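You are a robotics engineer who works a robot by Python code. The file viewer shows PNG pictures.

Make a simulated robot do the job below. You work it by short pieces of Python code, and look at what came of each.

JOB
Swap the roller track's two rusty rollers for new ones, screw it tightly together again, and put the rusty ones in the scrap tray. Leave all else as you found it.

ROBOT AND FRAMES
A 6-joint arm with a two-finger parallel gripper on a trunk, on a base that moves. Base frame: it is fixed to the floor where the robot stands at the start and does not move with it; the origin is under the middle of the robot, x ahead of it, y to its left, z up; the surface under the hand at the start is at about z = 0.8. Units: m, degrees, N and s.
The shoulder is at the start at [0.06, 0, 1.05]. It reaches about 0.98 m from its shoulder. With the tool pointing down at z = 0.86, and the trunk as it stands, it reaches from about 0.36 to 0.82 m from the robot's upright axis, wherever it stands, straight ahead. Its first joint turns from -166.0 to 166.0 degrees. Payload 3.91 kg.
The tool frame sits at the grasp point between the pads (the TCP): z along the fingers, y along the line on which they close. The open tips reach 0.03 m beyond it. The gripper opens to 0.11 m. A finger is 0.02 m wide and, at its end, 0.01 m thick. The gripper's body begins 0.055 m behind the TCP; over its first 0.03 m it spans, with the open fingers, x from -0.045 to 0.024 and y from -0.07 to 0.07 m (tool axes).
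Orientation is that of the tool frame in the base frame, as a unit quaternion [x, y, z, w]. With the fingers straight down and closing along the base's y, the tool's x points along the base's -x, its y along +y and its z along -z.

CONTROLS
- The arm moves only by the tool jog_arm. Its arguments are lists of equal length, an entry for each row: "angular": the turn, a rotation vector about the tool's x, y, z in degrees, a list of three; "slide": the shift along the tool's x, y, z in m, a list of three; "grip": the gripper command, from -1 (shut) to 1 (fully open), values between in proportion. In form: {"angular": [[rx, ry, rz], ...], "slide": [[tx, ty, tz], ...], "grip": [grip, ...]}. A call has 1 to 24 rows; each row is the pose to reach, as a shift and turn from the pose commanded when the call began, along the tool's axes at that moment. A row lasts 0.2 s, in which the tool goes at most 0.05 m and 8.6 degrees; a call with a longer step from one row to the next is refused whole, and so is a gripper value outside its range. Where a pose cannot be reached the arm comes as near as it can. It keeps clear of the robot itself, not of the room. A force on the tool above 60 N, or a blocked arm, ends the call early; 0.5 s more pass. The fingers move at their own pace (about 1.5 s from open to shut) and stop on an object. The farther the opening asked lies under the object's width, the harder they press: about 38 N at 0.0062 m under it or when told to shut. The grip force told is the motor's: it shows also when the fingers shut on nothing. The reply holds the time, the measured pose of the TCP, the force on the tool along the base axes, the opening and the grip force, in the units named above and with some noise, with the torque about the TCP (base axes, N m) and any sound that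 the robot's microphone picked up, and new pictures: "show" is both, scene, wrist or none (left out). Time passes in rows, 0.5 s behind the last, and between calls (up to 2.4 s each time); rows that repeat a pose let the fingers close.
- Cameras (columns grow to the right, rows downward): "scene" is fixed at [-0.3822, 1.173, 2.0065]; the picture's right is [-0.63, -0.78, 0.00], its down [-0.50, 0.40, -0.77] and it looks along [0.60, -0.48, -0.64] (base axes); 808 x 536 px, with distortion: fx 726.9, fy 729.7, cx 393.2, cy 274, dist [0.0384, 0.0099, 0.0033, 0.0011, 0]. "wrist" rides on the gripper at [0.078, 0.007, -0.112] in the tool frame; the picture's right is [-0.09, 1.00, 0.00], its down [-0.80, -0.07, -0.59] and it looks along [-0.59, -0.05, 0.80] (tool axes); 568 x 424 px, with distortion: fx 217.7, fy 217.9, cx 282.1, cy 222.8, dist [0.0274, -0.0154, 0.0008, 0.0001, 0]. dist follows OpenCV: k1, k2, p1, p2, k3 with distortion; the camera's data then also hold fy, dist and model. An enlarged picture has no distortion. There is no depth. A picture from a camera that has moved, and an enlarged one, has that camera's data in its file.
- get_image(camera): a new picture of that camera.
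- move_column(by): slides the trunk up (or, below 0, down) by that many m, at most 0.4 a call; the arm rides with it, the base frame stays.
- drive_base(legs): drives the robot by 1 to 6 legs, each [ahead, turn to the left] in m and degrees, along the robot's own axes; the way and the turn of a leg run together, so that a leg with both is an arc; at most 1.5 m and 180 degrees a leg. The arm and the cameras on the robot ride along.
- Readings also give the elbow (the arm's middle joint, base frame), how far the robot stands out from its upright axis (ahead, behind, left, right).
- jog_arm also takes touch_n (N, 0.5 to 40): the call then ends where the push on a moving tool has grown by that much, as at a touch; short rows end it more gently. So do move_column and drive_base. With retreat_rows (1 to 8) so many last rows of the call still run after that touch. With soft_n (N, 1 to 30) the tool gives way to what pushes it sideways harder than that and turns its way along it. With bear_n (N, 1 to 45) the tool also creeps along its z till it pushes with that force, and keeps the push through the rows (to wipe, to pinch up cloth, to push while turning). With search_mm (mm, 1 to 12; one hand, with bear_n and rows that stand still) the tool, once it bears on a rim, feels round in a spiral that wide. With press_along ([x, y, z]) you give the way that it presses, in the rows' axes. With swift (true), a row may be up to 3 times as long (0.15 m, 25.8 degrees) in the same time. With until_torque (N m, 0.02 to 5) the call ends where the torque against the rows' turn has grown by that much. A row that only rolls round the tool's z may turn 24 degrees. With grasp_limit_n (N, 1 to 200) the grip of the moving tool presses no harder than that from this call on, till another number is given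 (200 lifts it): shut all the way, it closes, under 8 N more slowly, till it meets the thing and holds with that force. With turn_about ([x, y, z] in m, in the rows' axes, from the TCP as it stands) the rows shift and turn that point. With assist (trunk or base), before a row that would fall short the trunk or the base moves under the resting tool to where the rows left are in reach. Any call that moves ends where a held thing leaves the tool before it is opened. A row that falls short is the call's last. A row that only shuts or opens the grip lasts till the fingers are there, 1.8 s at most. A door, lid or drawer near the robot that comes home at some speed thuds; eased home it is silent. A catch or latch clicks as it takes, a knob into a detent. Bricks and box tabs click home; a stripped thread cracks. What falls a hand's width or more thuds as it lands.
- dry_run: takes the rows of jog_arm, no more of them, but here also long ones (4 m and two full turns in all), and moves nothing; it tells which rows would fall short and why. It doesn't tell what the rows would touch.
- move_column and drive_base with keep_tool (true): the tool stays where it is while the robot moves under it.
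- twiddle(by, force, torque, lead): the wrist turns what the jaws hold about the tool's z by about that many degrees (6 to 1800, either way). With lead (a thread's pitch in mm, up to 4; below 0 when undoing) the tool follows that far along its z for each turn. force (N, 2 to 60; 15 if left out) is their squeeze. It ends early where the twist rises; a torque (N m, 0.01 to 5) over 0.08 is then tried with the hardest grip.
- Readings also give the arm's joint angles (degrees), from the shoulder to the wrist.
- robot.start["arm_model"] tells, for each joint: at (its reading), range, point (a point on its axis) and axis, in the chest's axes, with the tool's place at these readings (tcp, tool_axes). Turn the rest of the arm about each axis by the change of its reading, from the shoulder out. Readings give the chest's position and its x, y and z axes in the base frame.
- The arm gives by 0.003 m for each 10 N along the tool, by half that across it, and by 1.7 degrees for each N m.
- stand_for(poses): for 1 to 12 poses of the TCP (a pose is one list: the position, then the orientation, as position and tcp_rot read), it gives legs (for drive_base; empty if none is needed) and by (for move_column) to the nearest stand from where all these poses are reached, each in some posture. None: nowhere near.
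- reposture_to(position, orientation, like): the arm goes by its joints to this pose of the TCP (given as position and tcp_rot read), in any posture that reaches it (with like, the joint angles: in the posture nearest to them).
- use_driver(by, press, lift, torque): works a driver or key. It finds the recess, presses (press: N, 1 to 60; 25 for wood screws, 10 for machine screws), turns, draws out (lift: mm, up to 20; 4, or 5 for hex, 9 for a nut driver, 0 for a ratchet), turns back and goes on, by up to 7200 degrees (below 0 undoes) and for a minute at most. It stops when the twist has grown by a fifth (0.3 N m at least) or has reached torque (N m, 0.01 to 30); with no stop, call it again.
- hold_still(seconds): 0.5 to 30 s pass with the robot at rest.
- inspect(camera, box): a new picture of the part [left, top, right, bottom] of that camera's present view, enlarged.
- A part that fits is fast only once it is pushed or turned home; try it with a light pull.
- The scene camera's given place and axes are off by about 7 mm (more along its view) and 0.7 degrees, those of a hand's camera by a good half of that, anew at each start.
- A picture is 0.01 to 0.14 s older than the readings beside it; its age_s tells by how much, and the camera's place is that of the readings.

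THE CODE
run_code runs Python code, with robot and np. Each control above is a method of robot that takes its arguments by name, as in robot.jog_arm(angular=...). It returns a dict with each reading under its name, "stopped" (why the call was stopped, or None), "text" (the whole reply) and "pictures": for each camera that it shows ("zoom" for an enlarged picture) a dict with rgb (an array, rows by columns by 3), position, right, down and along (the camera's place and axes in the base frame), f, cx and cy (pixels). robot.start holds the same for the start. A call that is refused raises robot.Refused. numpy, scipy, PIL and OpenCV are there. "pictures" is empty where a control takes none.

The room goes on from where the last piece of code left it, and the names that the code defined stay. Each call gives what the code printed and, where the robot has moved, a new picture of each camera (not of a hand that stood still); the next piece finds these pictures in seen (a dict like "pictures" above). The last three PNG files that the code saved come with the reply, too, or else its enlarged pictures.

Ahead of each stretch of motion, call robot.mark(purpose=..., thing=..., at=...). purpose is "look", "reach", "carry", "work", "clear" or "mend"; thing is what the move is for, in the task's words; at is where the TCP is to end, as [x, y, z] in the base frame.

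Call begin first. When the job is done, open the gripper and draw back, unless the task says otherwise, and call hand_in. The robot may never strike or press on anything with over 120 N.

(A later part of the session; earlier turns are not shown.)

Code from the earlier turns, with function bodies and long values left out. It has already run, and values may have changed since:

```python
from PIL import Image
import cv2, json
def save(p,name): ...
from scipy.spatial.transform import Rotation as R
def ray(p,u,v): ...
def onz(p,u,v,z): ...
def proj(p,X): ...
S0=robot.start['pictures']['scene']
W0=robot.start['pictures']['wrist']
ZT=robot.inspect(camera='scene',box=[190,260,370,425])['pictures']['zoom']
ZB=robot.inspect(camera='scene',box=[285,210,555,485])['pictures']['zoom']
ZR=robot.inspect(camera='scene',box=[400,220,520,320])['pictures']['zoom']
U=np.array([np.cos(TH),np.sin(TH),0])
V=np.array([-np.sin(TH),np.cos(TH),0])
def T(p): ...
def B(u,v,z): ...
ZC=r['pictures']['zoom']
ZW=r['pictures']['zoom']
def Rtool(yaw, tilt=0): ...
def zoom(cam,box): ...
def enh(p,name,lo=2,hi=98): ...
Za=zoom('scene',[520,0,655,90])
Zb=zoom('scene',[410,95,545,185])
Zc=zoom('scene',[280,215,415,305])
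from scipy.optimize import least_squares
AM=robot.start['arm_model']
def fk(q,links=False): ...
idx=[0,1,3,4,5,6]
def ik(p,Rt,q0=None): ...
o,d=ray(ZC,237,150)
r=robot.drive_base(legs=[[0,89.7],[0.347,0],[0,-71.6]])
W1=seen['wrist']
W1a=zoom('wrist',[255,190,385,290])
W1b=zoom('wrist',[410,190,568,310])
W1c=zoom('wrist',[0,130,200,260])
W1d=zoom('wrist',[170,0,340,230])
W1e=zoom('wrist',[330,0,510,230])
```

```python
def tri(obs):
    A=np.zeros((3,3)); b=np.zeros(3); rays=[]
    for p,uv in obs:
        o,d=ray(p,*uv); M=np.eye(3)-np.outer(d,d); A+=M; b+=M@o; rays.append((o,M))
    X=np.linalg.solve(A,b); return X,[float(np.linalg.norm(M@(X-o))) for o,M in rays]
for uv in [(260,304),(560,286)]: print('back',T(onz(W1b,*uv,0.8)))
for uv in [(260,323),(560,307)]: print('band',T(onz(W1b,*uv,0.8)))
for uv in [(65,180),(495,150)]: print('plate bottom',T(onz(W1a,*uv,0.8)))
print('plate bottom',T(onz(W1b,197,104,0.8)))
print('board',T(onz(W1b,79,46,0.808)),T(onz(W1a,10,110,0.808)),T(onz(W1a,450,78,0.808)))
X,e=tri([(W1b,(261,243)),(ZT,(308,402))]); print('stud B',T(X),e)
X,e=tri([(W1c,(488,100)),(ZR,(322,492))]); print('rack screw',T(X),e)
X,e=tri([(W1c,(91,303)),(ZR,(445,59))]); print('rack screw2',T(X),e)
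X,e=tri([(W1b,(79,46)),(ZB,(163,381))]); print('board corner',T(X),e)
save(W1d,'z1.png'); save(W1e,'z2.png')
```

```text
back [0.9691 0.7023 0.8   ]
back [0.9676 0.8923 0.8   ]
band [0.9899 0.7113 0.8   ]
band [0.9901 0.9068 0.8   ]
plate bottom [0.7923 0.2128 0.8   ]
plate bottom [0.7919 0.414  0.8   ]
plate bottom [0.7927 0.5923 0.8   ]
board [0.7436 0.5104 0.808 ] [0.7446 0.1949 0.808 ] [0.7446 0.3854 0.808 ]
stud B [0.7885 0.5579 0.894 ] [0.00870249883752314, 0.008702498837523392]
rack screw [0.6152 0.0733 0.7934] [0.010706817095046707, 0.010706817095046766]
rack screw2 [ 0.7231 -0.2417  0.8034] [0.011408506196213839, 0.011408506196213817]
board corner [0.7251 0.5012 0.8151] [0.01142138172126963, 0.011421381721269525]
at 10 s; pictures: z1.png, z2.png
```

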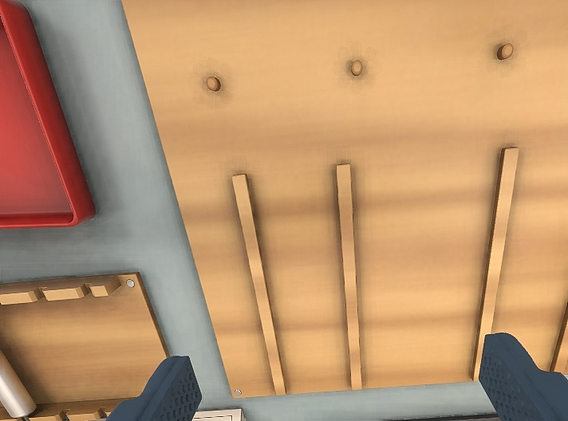

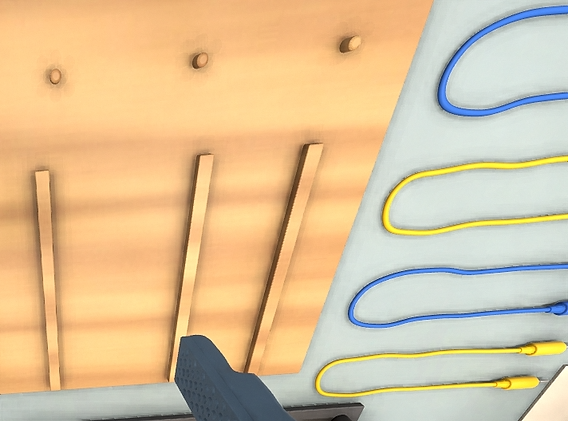

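```python
def big(p,name,s=2,marks=None,crop=None):
    im=cv2.resize(np.asarray(p['rgb']).astype('uint8'),None,fx=s,fy=s,interpolation=cv2.INTER_CUBIC)
    if marks is not None:
        for uv in proj(p,marks):
            c=(int(round((uv[0]+.5)*s-.5)),int(round((uv[1]+.5)*s-.5))); cv2.drawMarker(im,c,(0,255,0),cv2.MARKER_CROSS,9,1)
    Image.fromarray(im).save(name)
Rt=R.from_quat(r['tcp_rot']).as_matrix(); pt=np.array(r['position'])
tips=[pt+Rt@np.array([x,y,0.03]) for x in (-.01,.01) for y in (-.065,-.055,.055,.065)]
FL=zoom('wrist',[150,180,245,251]); FR=zoom('wrist',[340,170,435,241])
big(FL,'z1.png',1,tips); big(FR,'z2.png',1,tips)
g=zoom('scene',[370,205,475,320]); big(g,'z3.png',1,tips)
for i in range(3):
    w=robot.get_image(camera='wrist'); print(w['pictures']['wrist']['position'],w['pictures']['wrist']['along'],w.get('position'),w.get('tcp_rot'))
print(w['text'])
```

```text
[0.413  0.4128 1.1413] [ 0.577   0.1336 -0.8058] None None
[0.413  0.4128 1.1413] [ 0.577   0.1336 -0.8058] None None
[0.413  0.4128 1.1413] [ 0.577   0.1336 -0.8058] None None
taken
at 10 s; pictures: z1.png, z2.png, z3.png
```

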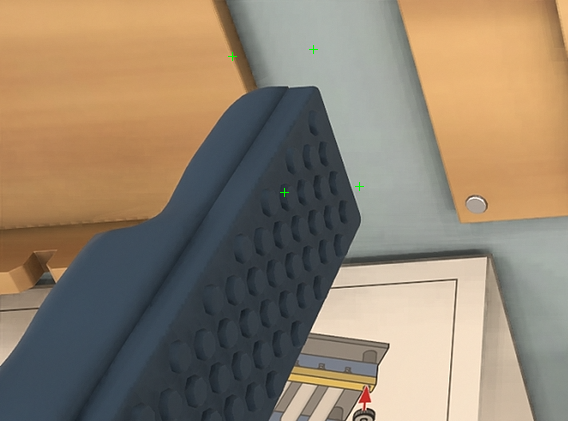

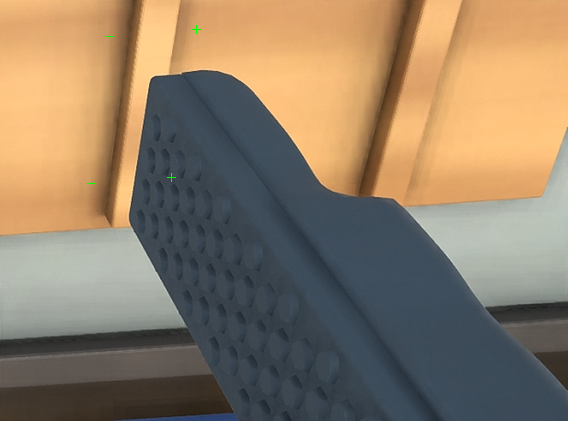

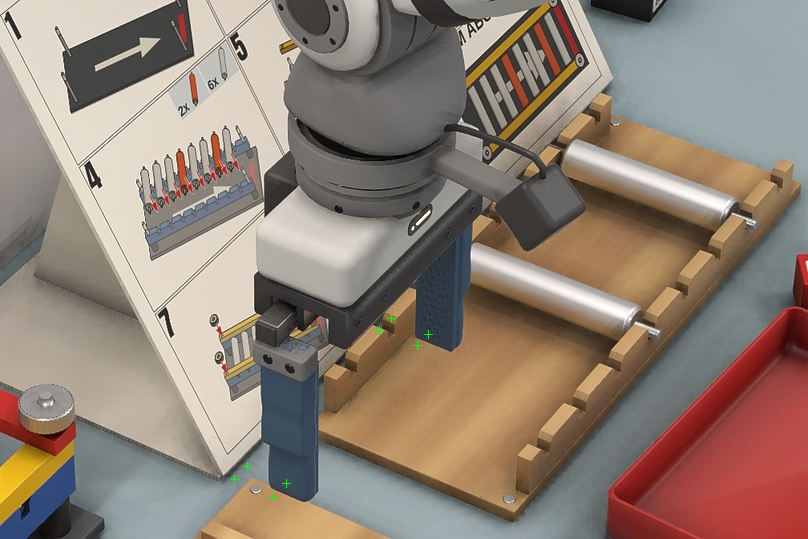

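```python
import time
def stitch(cam,box,k=4):
    """one distortion-free picture of the box, k times enlarged"""
    Wd,Ht=(568,424) if cam=='wrist' else (808,536)
    tw,th=int(Wd/k),int(Ht/k)
    l,t,rr,b=box; tiles=[]
    nx=max(1,int(np.ceil((rr-l-tw)/(tw-8)))+1); ny=max(1,int(np.ceil((b-t-th)/(th-8)))+1)
    for y in np.linspace(t,max(t,b-th),ny):
        for x in np.linspace(l,max(l,rr-tw),nx):
            x=min(int(x),Wd-tw); y=min(int(y),Ht-th)
            tiles.append(zoom(cam,[x,y,x+tw,y+th]))
    f=(217.7 if cam=='wrist' else 726.9)*k
    ex=[(-p['cx']/p['f'],-p['cy']/p['f'],(p['rgb'].shape[1]-1-p['cx'])/p['f'],(p['rgb'].shape[0]-1-p['cy'])/p['f']) for p in tiles]
    ex=np.array(ex); x0,y0=ex[:,0].min(),ex[:,1].min(); x1,y1=ex[:,2].max(),ex[:,3].max()
    w,h=int((x1-x0)*f),int((y1-y0)*f); cx,cy=-x0*f,-y0*f
    out=np.zeros((h,w,3),np.uint8)
    for p in tiles:
        s=f/p['f']; M=np.array([[s,0,cx-s*p['cx']],[0,s,cy-s*p['cy']]])
        im=cv2.warpAffine(np.asarray(p['rgb']).astype('uint8'),M,(w,h),flags=cv2.INTER_CUBIC)
        m=cv2.warpAffine(np.full(p['rgb'].shape[:2],255,np.uint8),M,(w,h))
        m=cv2.erode(m,np.ones((3,3),np.uint8))==255; out[m]=im[m]
    p=tiles[0]
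    return dict(rgb=out,position=p['position'],right=p['right'],down=p['down'],along=p['along'],f=f,cx=cx,cy=cy,cam=cam)
t0=time.time()
H1=stitch('wrist',[0,0,568,300],4); print(time.time()-t0,H1['rgb'].shape)
HS=stitch('scene',[190,200,560,490],5); print(time.time()-t0,HS['rgb'].shape)
save(H1,'z1.png'); save(HS,'z2.png')
```

```text
7.763537168502808 (1272, 2456, 3)
15.588547706604004 (1442, 1845, 3)
at 10 s; pictures: z2.png
```

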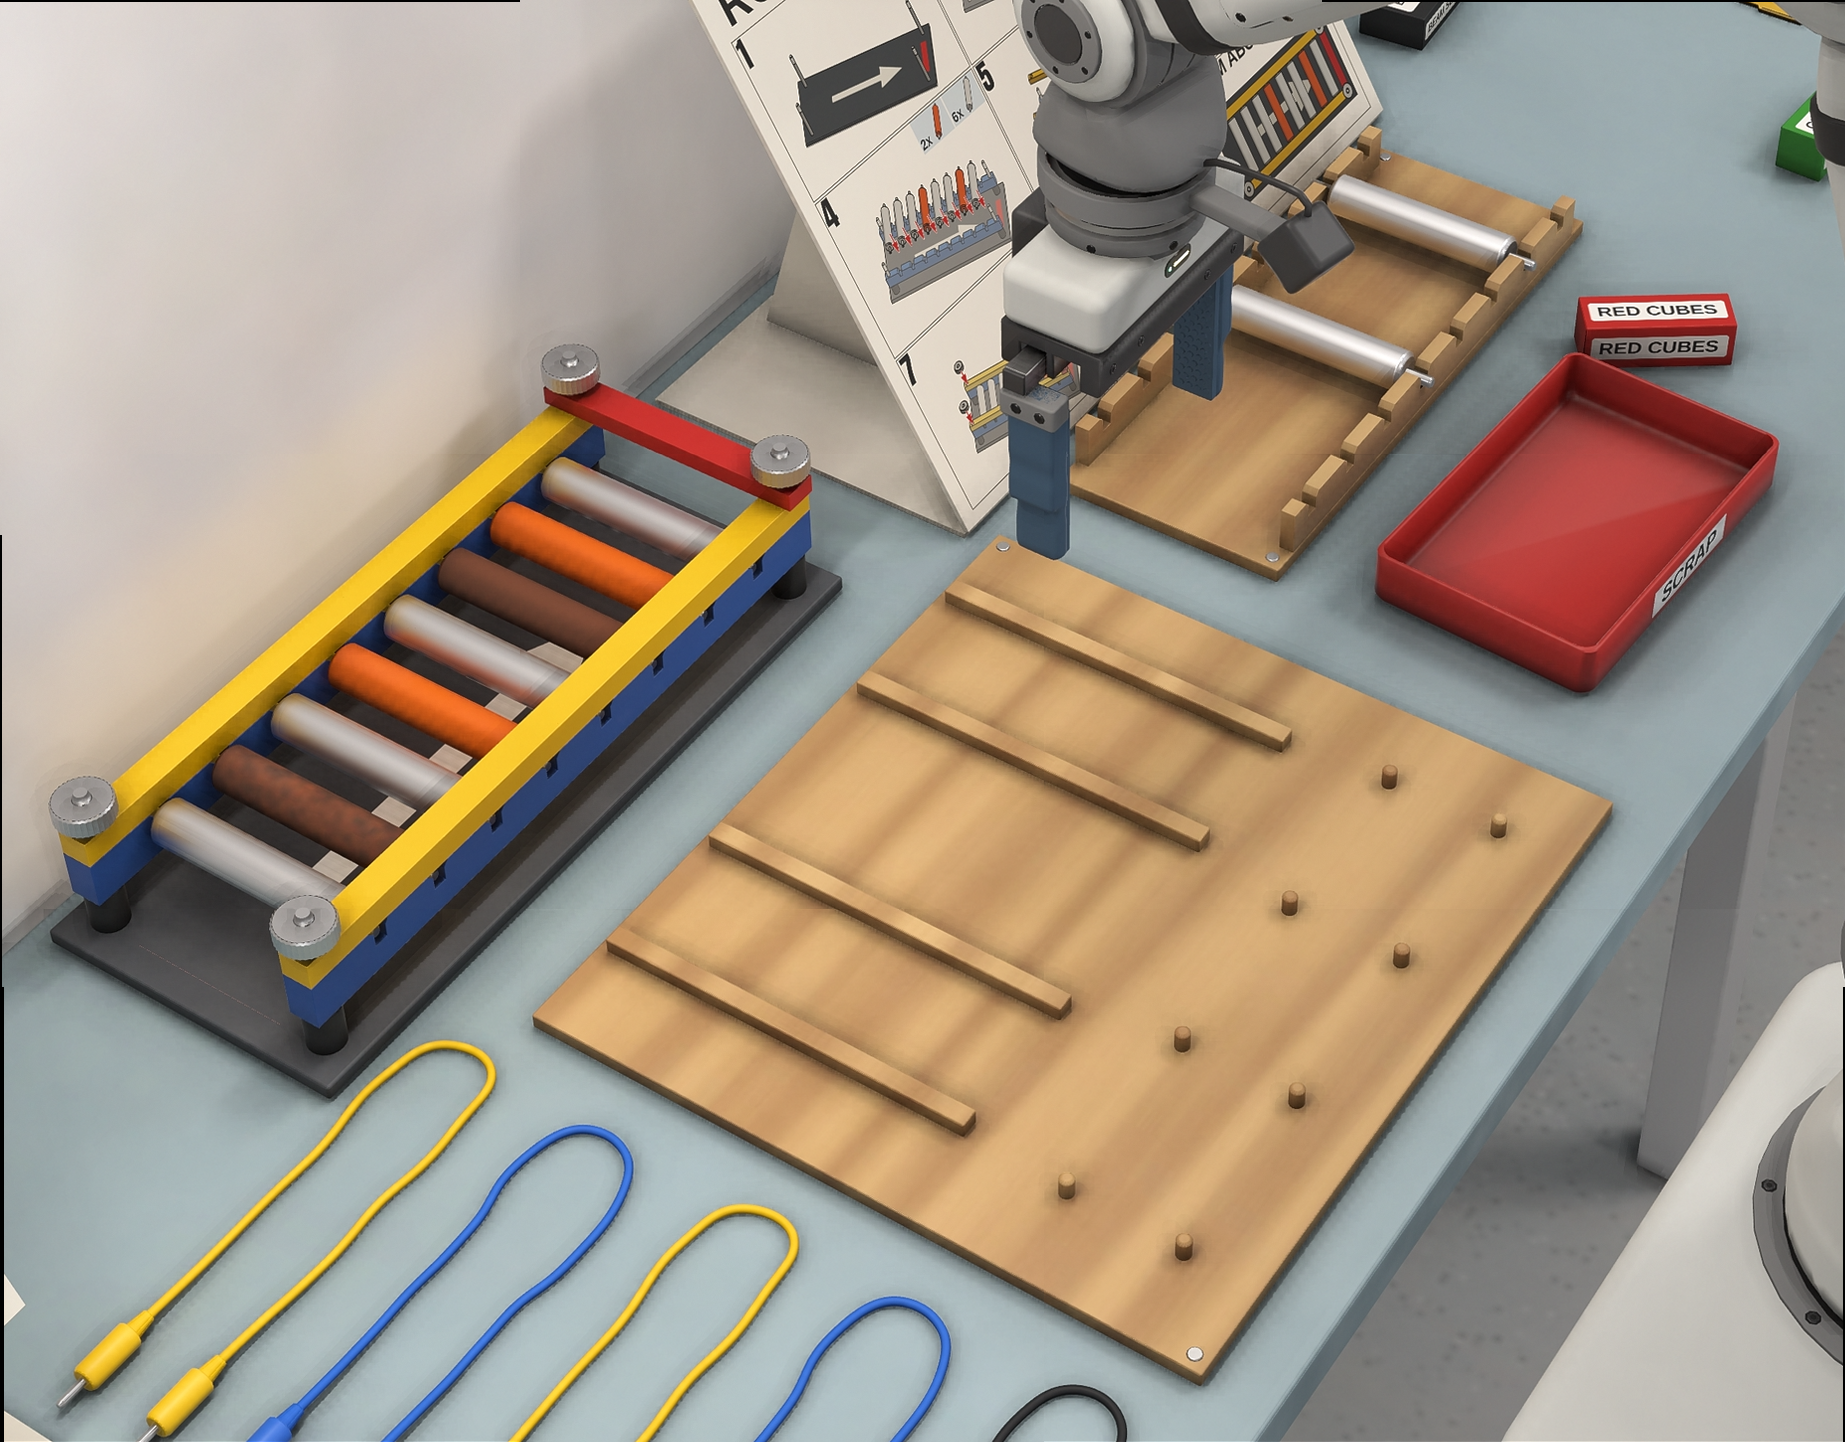

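View /workdir/runs/start0/z1.png

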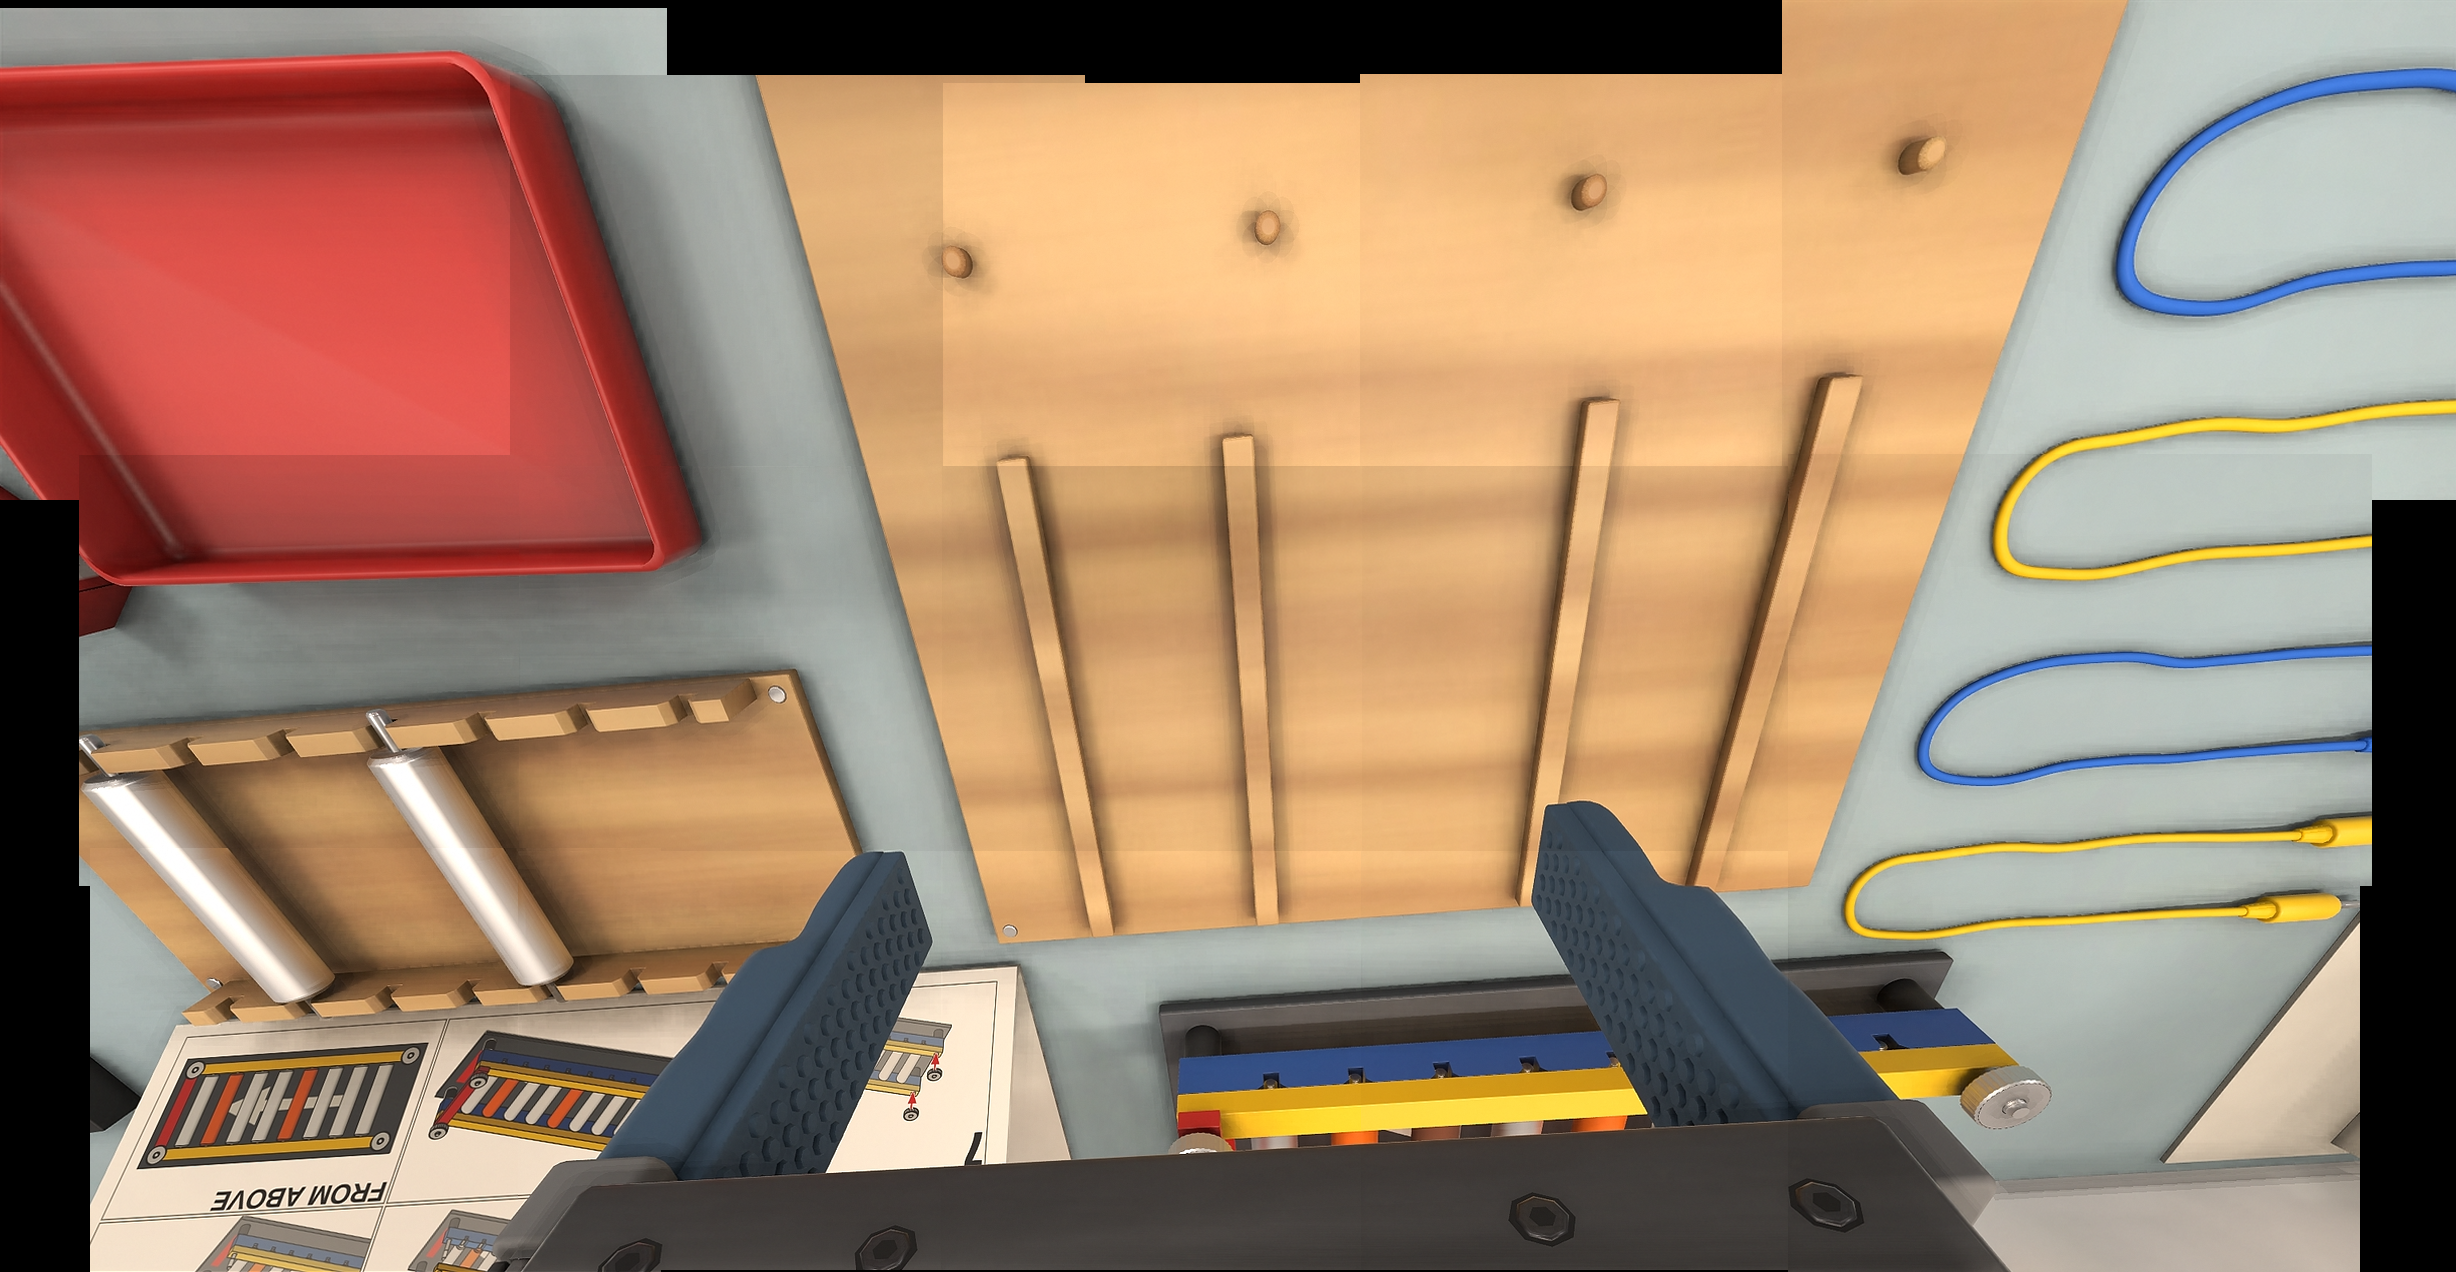

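```python
def Rc(p): 
    M=np.stack([p['right'],p['down'],p['along']],1); u_,s_,v_=np.linalg.svd(M); return u_@v_
RM=Rtool(0).as_matrix().T@Rc(W0)      # camera axes in tool frame (nominal)
COFF=np.array([0.078,0.0073,-0.1116])
def tool_of(p):
    Rt=Rc(p)@RM.T; return np.array(p['position'])-Rt@COFF,Rt
CAL={'wrist':np.zeros(6),'scene':np.zeros(6)}
def camof(p): return p.get('cam') or ('scene' if p['position'][2]>1.9 else 'wrist')
def cal(p,e=None,e2=None):
    e=CAL[camof(p)] if e is None else e
    if e2 is not None: e=e+e2
    M=Rc(p); M2=M@R.from_rotvec(e[3:]).as_matrix(); q=dict(p)
    q['position']=np.array(p['position'])+M@e[:3]; q['right'],q['down'],q['along']=M2.T
    return q
PICS={'HS':HS,'H1':H1}
OBS=[]
def add(name,**kw):
    for k,uv in kw.items(): OBS.append((name,k,np.array(uv,float)))
add('bs1',HS=(1003,546),H1=(1009.5,931)); add('rs1',HS=(1272,556),H1=(777,693.5))
add('p1',HS=(1389,769),H1=(953,262)); add('p2',HS=(1290,896),H1=(1268,227)); add('p3',HS=(1182,1032),H1=(1594,188)); add('p4',HS=(1066,1179),H1=(1932,151))
add('b1l',HS=(1284,742),H1=(1027,457)); add('b2l',HS=(1201,841),H1=(1252,436)); add('b3l',HS=(1062,1008),H1=(1618,400)); add('b4l',HS=(965,1125),H1=(1862,376))
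add('bcl',HS=(533,1018),H1=(1808,885)); add('sB',HS=(303,914),H1=(2019,1112))
add('rnl',HS=(320,1027),H1=(1958,1008)); add('rnr',HS=(811,546),H1=(1180,1058))
# finger tip corners: (picture, uv, sx, sy, wrist picture giving the tool pose)
FING=[('H1',(903.5,852),1,-1,'H1'),('H1',(932,942),-1,-1,'H1'),('H1',(1547,805),1,1,'H1'),('H1',(1532,896),-1,1,'H1'),('HS',(1214,400),1,-1,'H1'),('HS',(1172,383),-1,-1,'H1')]
def BA(extra=None,verbose=True):
    names=sorted(set(o[0] for o in OBS)); ni={n:i for i,n in enumerate(names)}
    X0=[]
    for n in names:
        ob=[(cal(PICS[k]),uv) for m,k,uv in OBS if m==n]; X0.append(tri(ob)[0])
    wp=[k for k in PICS if camof(PICS[k])=='wrist']; wi={k:i for i,k in enumerate(wp)}
    def un(x): return x[:6],x[6:12],x[12:14],x[14:14+6*len(wp)].reshape(-1,6),x[14+6*len(wp):].reshape(-1,3)
    def f(x,ret=False):
        ew,es,fg,ep,X=un(x)
        C={k:(cal(p,ew,ep[wi[k]]) if k in wi else cal(p,es)) for k,p in PICS.items()}
        res=[(proj(C[k],X[ni[n]])[0]-uv)/1.2 for n,k,uv in OBS]
        for k,uv,sx,sy,kw in FING:
            pt,Rt=tool_of(PICS[kw]); res.append((proj(cal(PICS[k],ew) if k in wi else C[k],pt+Rt@np.array([sx*fg[1],sy*0.055,fg[0]]))[0]-uv)/(1.5 if k in wi else 3))
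        if ret: return res
        out=[np.concatenate(res),ew[:3]/0.004,ew[3:]/0.007,es[:3]/0.008,es[3:]/0.012,[(fg[0]-0.03)/0.004,(fg[1]-0.01)/0.001],(ep[:,:3]/0.0002).ravel(),(ep[:,3:]/0.0005).ravel()]
        if extra: out.append(extra({n:X[ni[n]] for n in names}))
        return np.concatenate(out)
    x0=np.r_[CAL['wrist'],CAL['scene'],0.03,0.01,np.zeros(6*len(wp)),np.ravel(X0)]
    s=least_squares(f,x0,x_scale=1e-3,loss='soft_l1',f_scale=2)
    ew,es,fg,ep,X=un(s.x); CAL['wrist'],CAL['scene']=ew,es
    sd=np.sqrt(np.diag(np.linalg.inv(s.jac.T@s.jac)))
    if verbose:
        print('wrist',ew[:3]*1e3,np.degrees(ew[3:]),'sd',sd[:3]*1e3,np.degrees(sd[3:6])); print('scene',es[:3]*1e3,np.degrees(es[3:])); print('finger',fg,sd[12:14])
        rs=f(s.x,True); print('big res',[(o[0],o[1],r_.round(1).tolist()) for o,r_ in zip(OBS+FING,rs) if np.linalg.norm(r_)>2])
        for n in names: print(n,T(X[ni[n]]),un(sd)[4][ni[n]].round(4))
    return {n:X[ni[n]] for n in names}
def flat(X): 
    return np.r_[[(X['p%d'%i][2]-X['p1'][2])/0.0003 for i in (2,3,4)],[(X['b%dl'%i][2]-X['b1l'][2])/0.0003 for i in (2,3,4)],(X['bs1'][2]-X['rs1'][2])/0.001,(X['rnl'][2]-X['rnr'][2])/0.0003,(X['bcl'][2]-X['bs1'][2]+0.001)/0.001]
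P=BA(flat)
```

```text
wrist [-1.6659 -2.4017  2.957 ] [ 0.214   0.0671 -0.08  ] sd [0.6193 1.9565 2.5932] [0.2953 0.2006 0.1338]
scene [-2.5521  1.4367  0.6346] [ 0.2479 -0.5256  0.3766]
finger [0.0254 0.0093] [0.0032 0.0002]
big res []
b1l [0.5477 0.1997 0.8157] [0.001  0.0009 0.004 ]
b2l [0.5481 0.2721 0.8157] [0.001  0.0007 0.004 ]
b3l [0.5482 0.3859 0.8157] [0.0011 0.0009 0.004 ]
b4l [0.5483 0.4594 0.8156] [0.0013 0.0013 0.004 ]
bcl [0.7388 0.5058 0.8072] [0.0017 0.0018 0.0043]
bs1 [0.7325 0.1506 0.8082] [0.0021 0.0012 0.0044]
p1 [0.4981 0.1892 0.8165] [0.001  0.0009 0.004 ]
p2 [0.498  0.2797 0.8165] [0.001  0.0007 0.004 ]
p3 [0.4976 0.3701 0.8165] [0.0011 0.0009 0.004 ]
p4 [0.4977 0.4604 0.8165] [0.0013 0.0012 0.004 ]
rnl [0.7936 0.5737 0.8336] [0.0019 0.0022 0.0043]
rnr [0.794  0.2228 0.8335] [0.0021 0.001  0.0043]
rs1 [0.6179 0.0867 0.8083] [0.0016 0.0017 0.0045]
sB [0.8017 0.5638 0.8892] [0.0017 0.0022 0.0042]
at 10 s; pictures: none, as the robot has not moved
```

```python
def onu(p,x,y,u):
    o,d=ray(p,x,y); return o+d*(u-o@U)/(d@U)
def onv(p,x,y,v):
    o,d=ray(p,x,y); return o+d*(v-o@V)/(d@V)
cS=cal(HS); c1=cal(H1)
def crop(p,box,name,s=3,marks=None,step=20):
    l,t,rr,b=[int(v) for v in box]; l=max(l,0); t=max(t,0)
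    im=cv2.resize(np.ascontiguousarray(p['rgb'][t:b,l:rr]).astype('uint8'),None,fx=s,fy=s,interpolation=cv2.INTER_CUBIC)
    g=lambda x,o:int(round((x-o+.5)*s-.5))
    for x in range((l//step+1)*step,rr,step):
        cv2.line(im,(g(x,l),0),(g(x,l),8),(255,0,255),1)
        if (x//step)%2==0: cv2.putText(im,str(x),(g(x,l)-14,20),0,0.4,(255,0,255),1)
    for y in range((t//step+1)*step,b,step):
        cv2.line(im,(0,g(y,t)),(8,g(y,t)),(255,0,255),1)
        if (y//step)%2==0: cv2.putText(im,str(y),(10,g(y,t)+4),0,0.4,(255,0,255),1)
    if marks is not None:
        for uv in proj(p,marks): cv2.drawMarker(im,(g(uv[0],l),g(uv[1],t)),(0,255,0),cv2.MARKER_CROSS,7,1)
    if name: Image.fromarray(im).save(name)
    return im
print('A',T(onz(cS,82,795,0.8892)))
print('D',T(onu(cS,780,452,0.8017)))
zD=onu(cS,780,452,0.8017)[2]; print('C',T(onz(cS,570,360,zD)))
for n,uv in dict(railtop=(316,992),striptop=(314,968),railtopR=(811,513),striptopR=(811,494),redtop=(811,478),redtopL=(793,494),redbotL=(793,509)).items(): print(n,T(onu(cS,*uv,0.7938)))
for uv in [(380,939),(438,886),(496,830),(552,776),(606,724),(657,674),(708,625),(757,578)]: print('slot bottom',T(onu(cS,*uv,0.7938)))
cW=cal(W1b)
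for uv in [(260,304),(560,286),(260,323),(560,307)]: print('back/wall',T(onz(cW,*uv,0.8)))
for uv in [(1161,1004),(1945,952)]: print('plate',T(onz(c1,*uv,0.8)))
crop(HS,[30,740,460,1120],'z1.png',2.5); crop(HS,[480,320,880,680],'z2.png',2.5)
```

```text
A [0.9259 0.5639 0.8892]
D [0.8017 0.2323 0.8963]
C [0.9266 0.232  0.8963]
railtop [0.7938 0.5719 0.854 ]
striptop [0.7938 0.5705 0.8675]
railtopR [0.7938 0.222  0.8541]
striptopR [0.7938 0.2211 0.8654]
redtop [0.7938 0.2203 0.8749]
redtopL [0.7938 0.2347 0.8756]
redbotL [0.7938 0.2354 0.8668]
slot bottom [0.7938 0.5328 0.8493]
slot bottom [0.7938 0.4955 0.8475]
slot bottom [0.7938 0.4568 0.8473]
slot bottom [0.7938 0.4182 0.8471]
slot bottom [0.7938 0.3798 0.8469]
slot bottom [0.7938 0.3424 0.8472]
slot bottom [0.7938 0.3039 0.8469]
slot bottom [0.7938 0.2659 0.8465]
back/wall [0.9598 0.6949 0.8   ]
back/wall [0.9581 0.8821 0.8   ]
back/wall [0.9802 0.7037 0.8   ]
back/wall [0.9801 0.8963 0.8   ]
plate [0.7873 0.2128 0.8   ]
plate [0.7877 0.5877 0.8   ]
at 10 s; pictures: z1.png, z2.png
```

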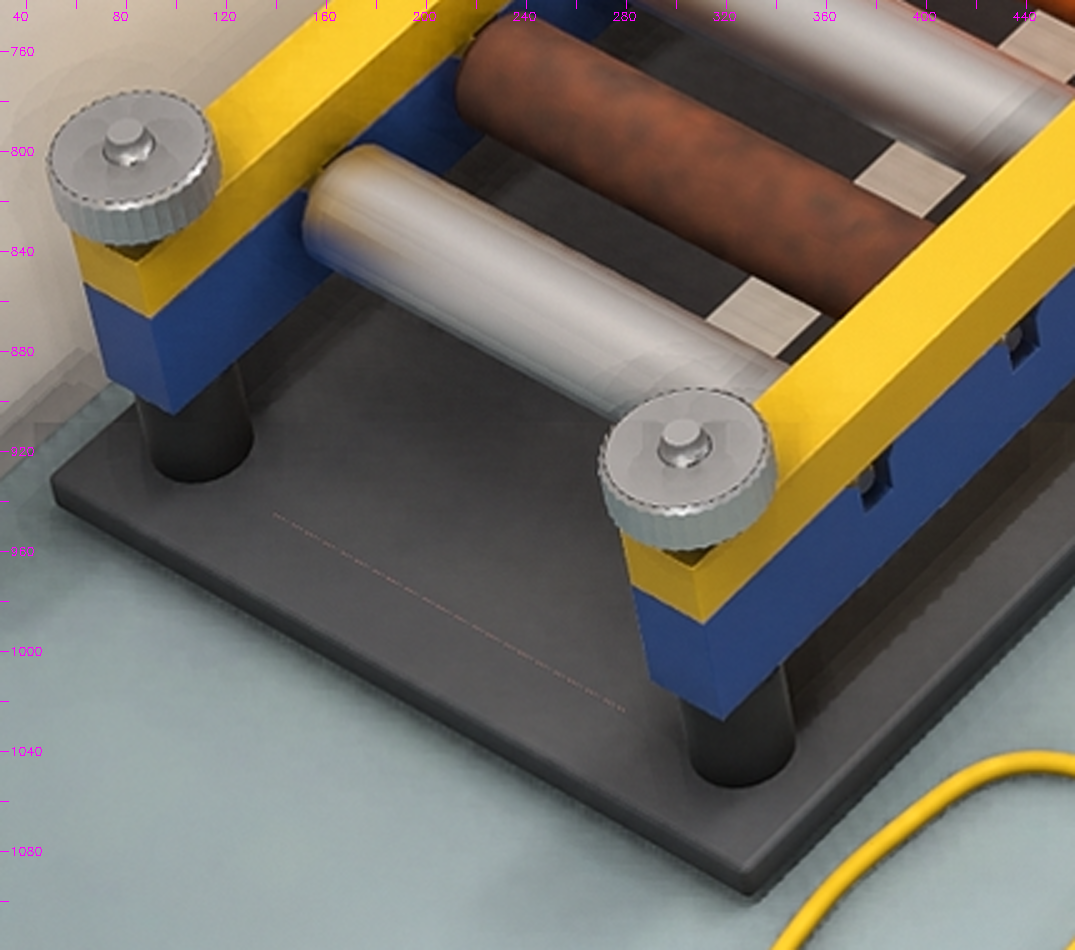

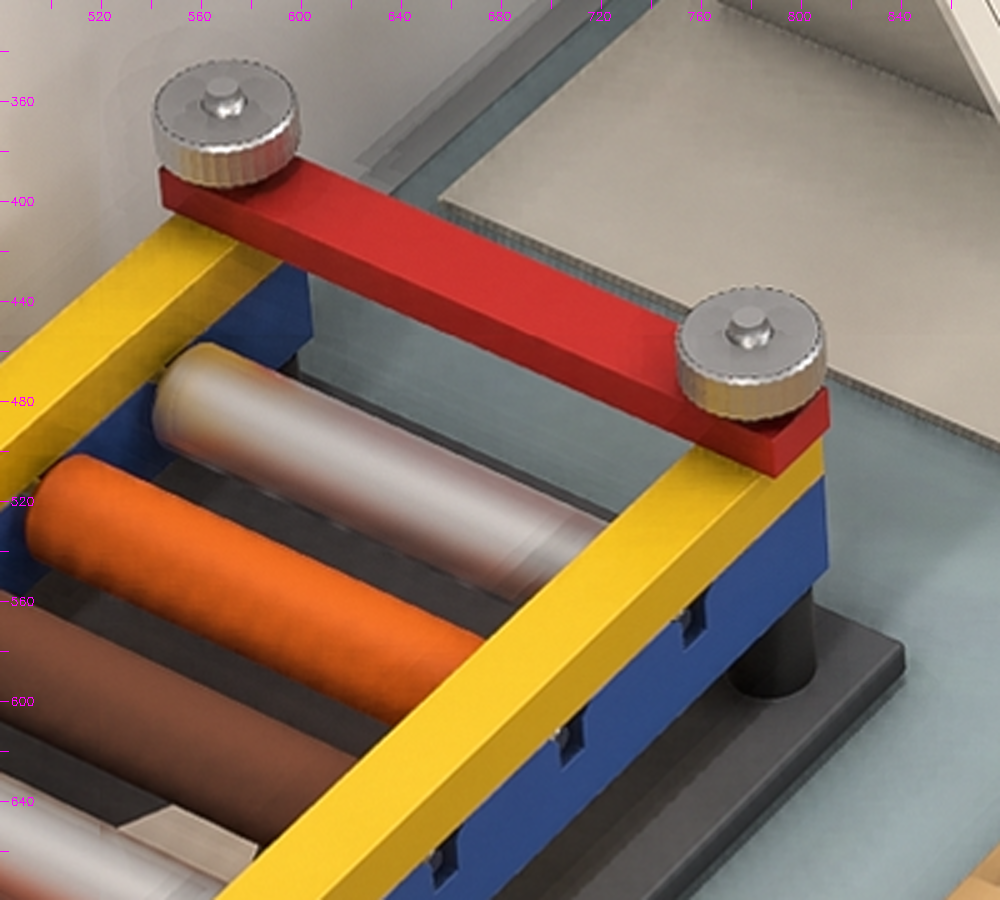

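```python
pt,Rt=tool_of(H1)
def intool(p,x,y,axis,val):
    o,d=ray(p,x,y); o=Rt.T@(o-pt); d=Rt.T@d; return o+d*(val-o[axis])/d[axis]
g6=zoom('scene',[375,195,475,300]); cg=cal(g6)
box=[pt+Rt@np.array([x,y,z]) for x in (-.024,.024) for y in (-.06,.06) for z in (-.055,-.075)]
crop(cg,[130,0,680,539],'z1.png',2,box)
for uv in [(1849,905),(1855,925),(1880,937),(1920,935),(1960,930),(2000,922),(1900,855)]: print('lead',T(onz(c1,*uv,0.802)))
X,e=tri([(cS,(965,537)),(c1,(1018,967))]); print('chart foot',T(X),e)
o,d=ray(cal(S0),328,196); o2,d2=ray(c1,1070,1155)
for v in (0.15,0.155,0.16): print(T(onv(cal(S0),328,196,v)),T(onv(c1,1070,1155,v)))
crop(H1,[1780,820,2100,1150],'z2.png',2.5)
```

```text
lead [0.7552 0.5317 0.802 ]
lead [0.7667 0.5381 0.802 ]
lead [0.7746 0.5521 0.802 ]
lead [0.775  0.5702 0.802 ]
lead [0.7737 0.5876 0.802 ]
lead [0.7706 0.6042 0.802 ]
lead [0.7305 0.5451 0.802 ]
chart foot [0.7579 0.1473 0.7998] [0.000867497171512702, 0.0008674971715125244]
[0.9024 0.15   1.0757] [0.8843 0.15   0.8074]
[0.8982 0.155  1.08  ] [0.8682 0.155  0.822 ]
[0.8941 0.16   1.0843] [0.8521 0.16   0.8366]
at 10 s; pictures: z1.png, z2.png
```

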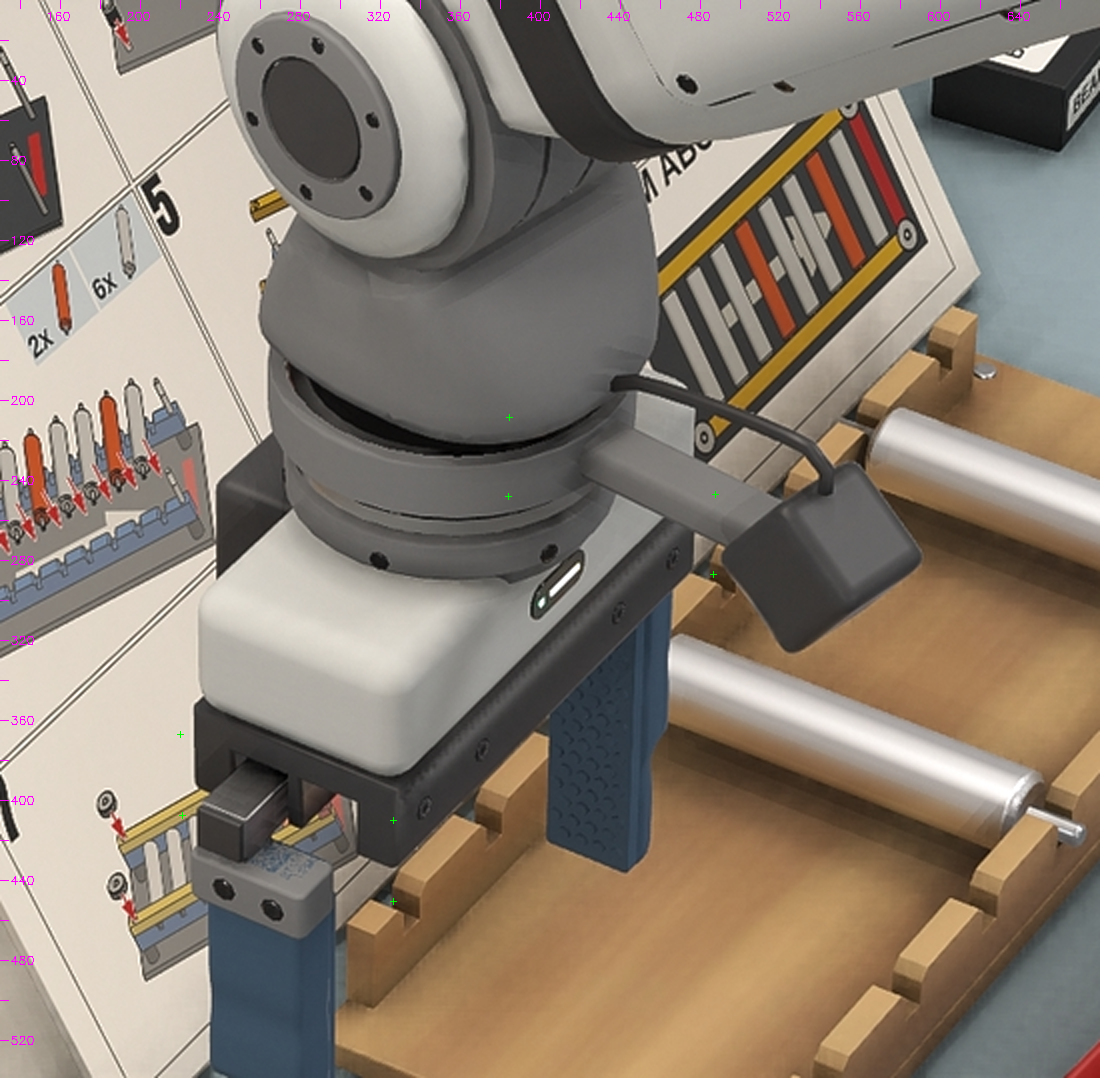

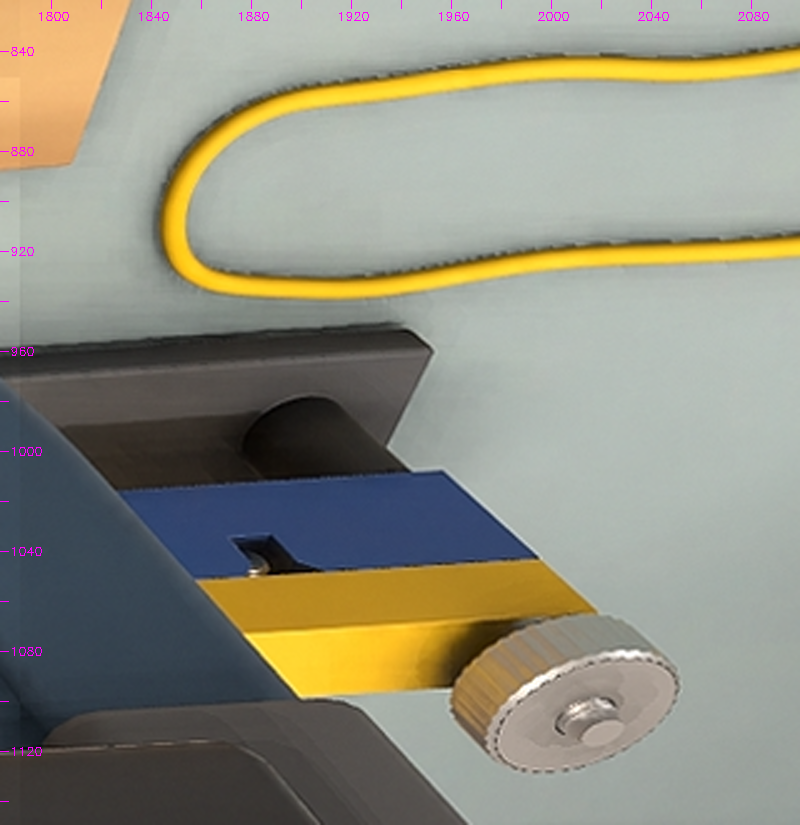

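```python
for p,uv in [(Za,(68,539)),(Za,(250,383)),(Zb,(200,437)),(Zb,(693,3)),(Zc,(225,385)),(Zc,(397,236)),(ZW,(302,331)),(ZW,(452,196))]: print('back',T(onz(cal(p),*uv,0.8)),)
for p,uv in [(Za,(56,530)),(Za,(240,366)),(Zb,(196,415)),(Zb,(665,2)),(Zc,(215,372)),(Zc,(400,208)),(ZW,(296,312)),(ZW,(450,178))]: print('band',T(onz(cal(p),*uv,0.8)),)
for p,uv in [(Za,(737,350)),(Za,(808,365))]: print('end',T(onz(cal(p),*uv,0.8)),)
for uv in [(411,5),(403,70)]: print([T(onv(cal(Za),*uv,v)) for v in (-1.6,-1.65)])
Ze=zoom('scene',[640,30,775,120]); enh(Ze,'z1.png')
Wb=zoom('wrist',[473,240,568,311]); big(dict(Wb,rgb=np.clip((Wb['rgb'].astype(float)-90)*2.2,0,255)),'z2.png',2)
Zd=zoom('scene',[130,350,265,440]); enh(Zd,'z3.png')
```

```text
back [ 0.9571 -1.1303  0.8   ]
back [ 0.9537 -1.4025  0.8   ]
back [ 0.9578 -0.4908  0.8   ]
back [ 0.9559 -1.0861  0.8   ]
back [0.9591 0.1503 0.8   ]
back [0.9577 0.0265 0.8   ]
back [0.9599 0.676  0.8   ]
back [0.9611 0.5603 0.8   ]
band [ 0.9686 -1.1378  0.8   ]
band [ 0.9699 -1.4239  0.8   ]
band [ 0.9706 -0.5087  0.8   ]
band [ 0.971  -1.0784  0.8   ]
band [0.9682 0.1457 0.8   ]
band [0.9686 0.0091 0.8   ]
band [0.9726 0.6684 0.8   ]
band [0.972  0.5509 0.8   ]
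end [ 0.7018 -1.6198  0.8   ]
end [ 0.6547 -1.6209  0.8   ]
[array([ 0.9524, -1.6   ,  0.987 ]), array([ 0.9692, -1.65  ,  0.9691])]
[array([ 0.9508, -1.6   ,  0.9446]), array([ 0.9676, -1.65  ,  0.9259])]
at 10 s; pictures: z1.png, z2.png, z3.png
```

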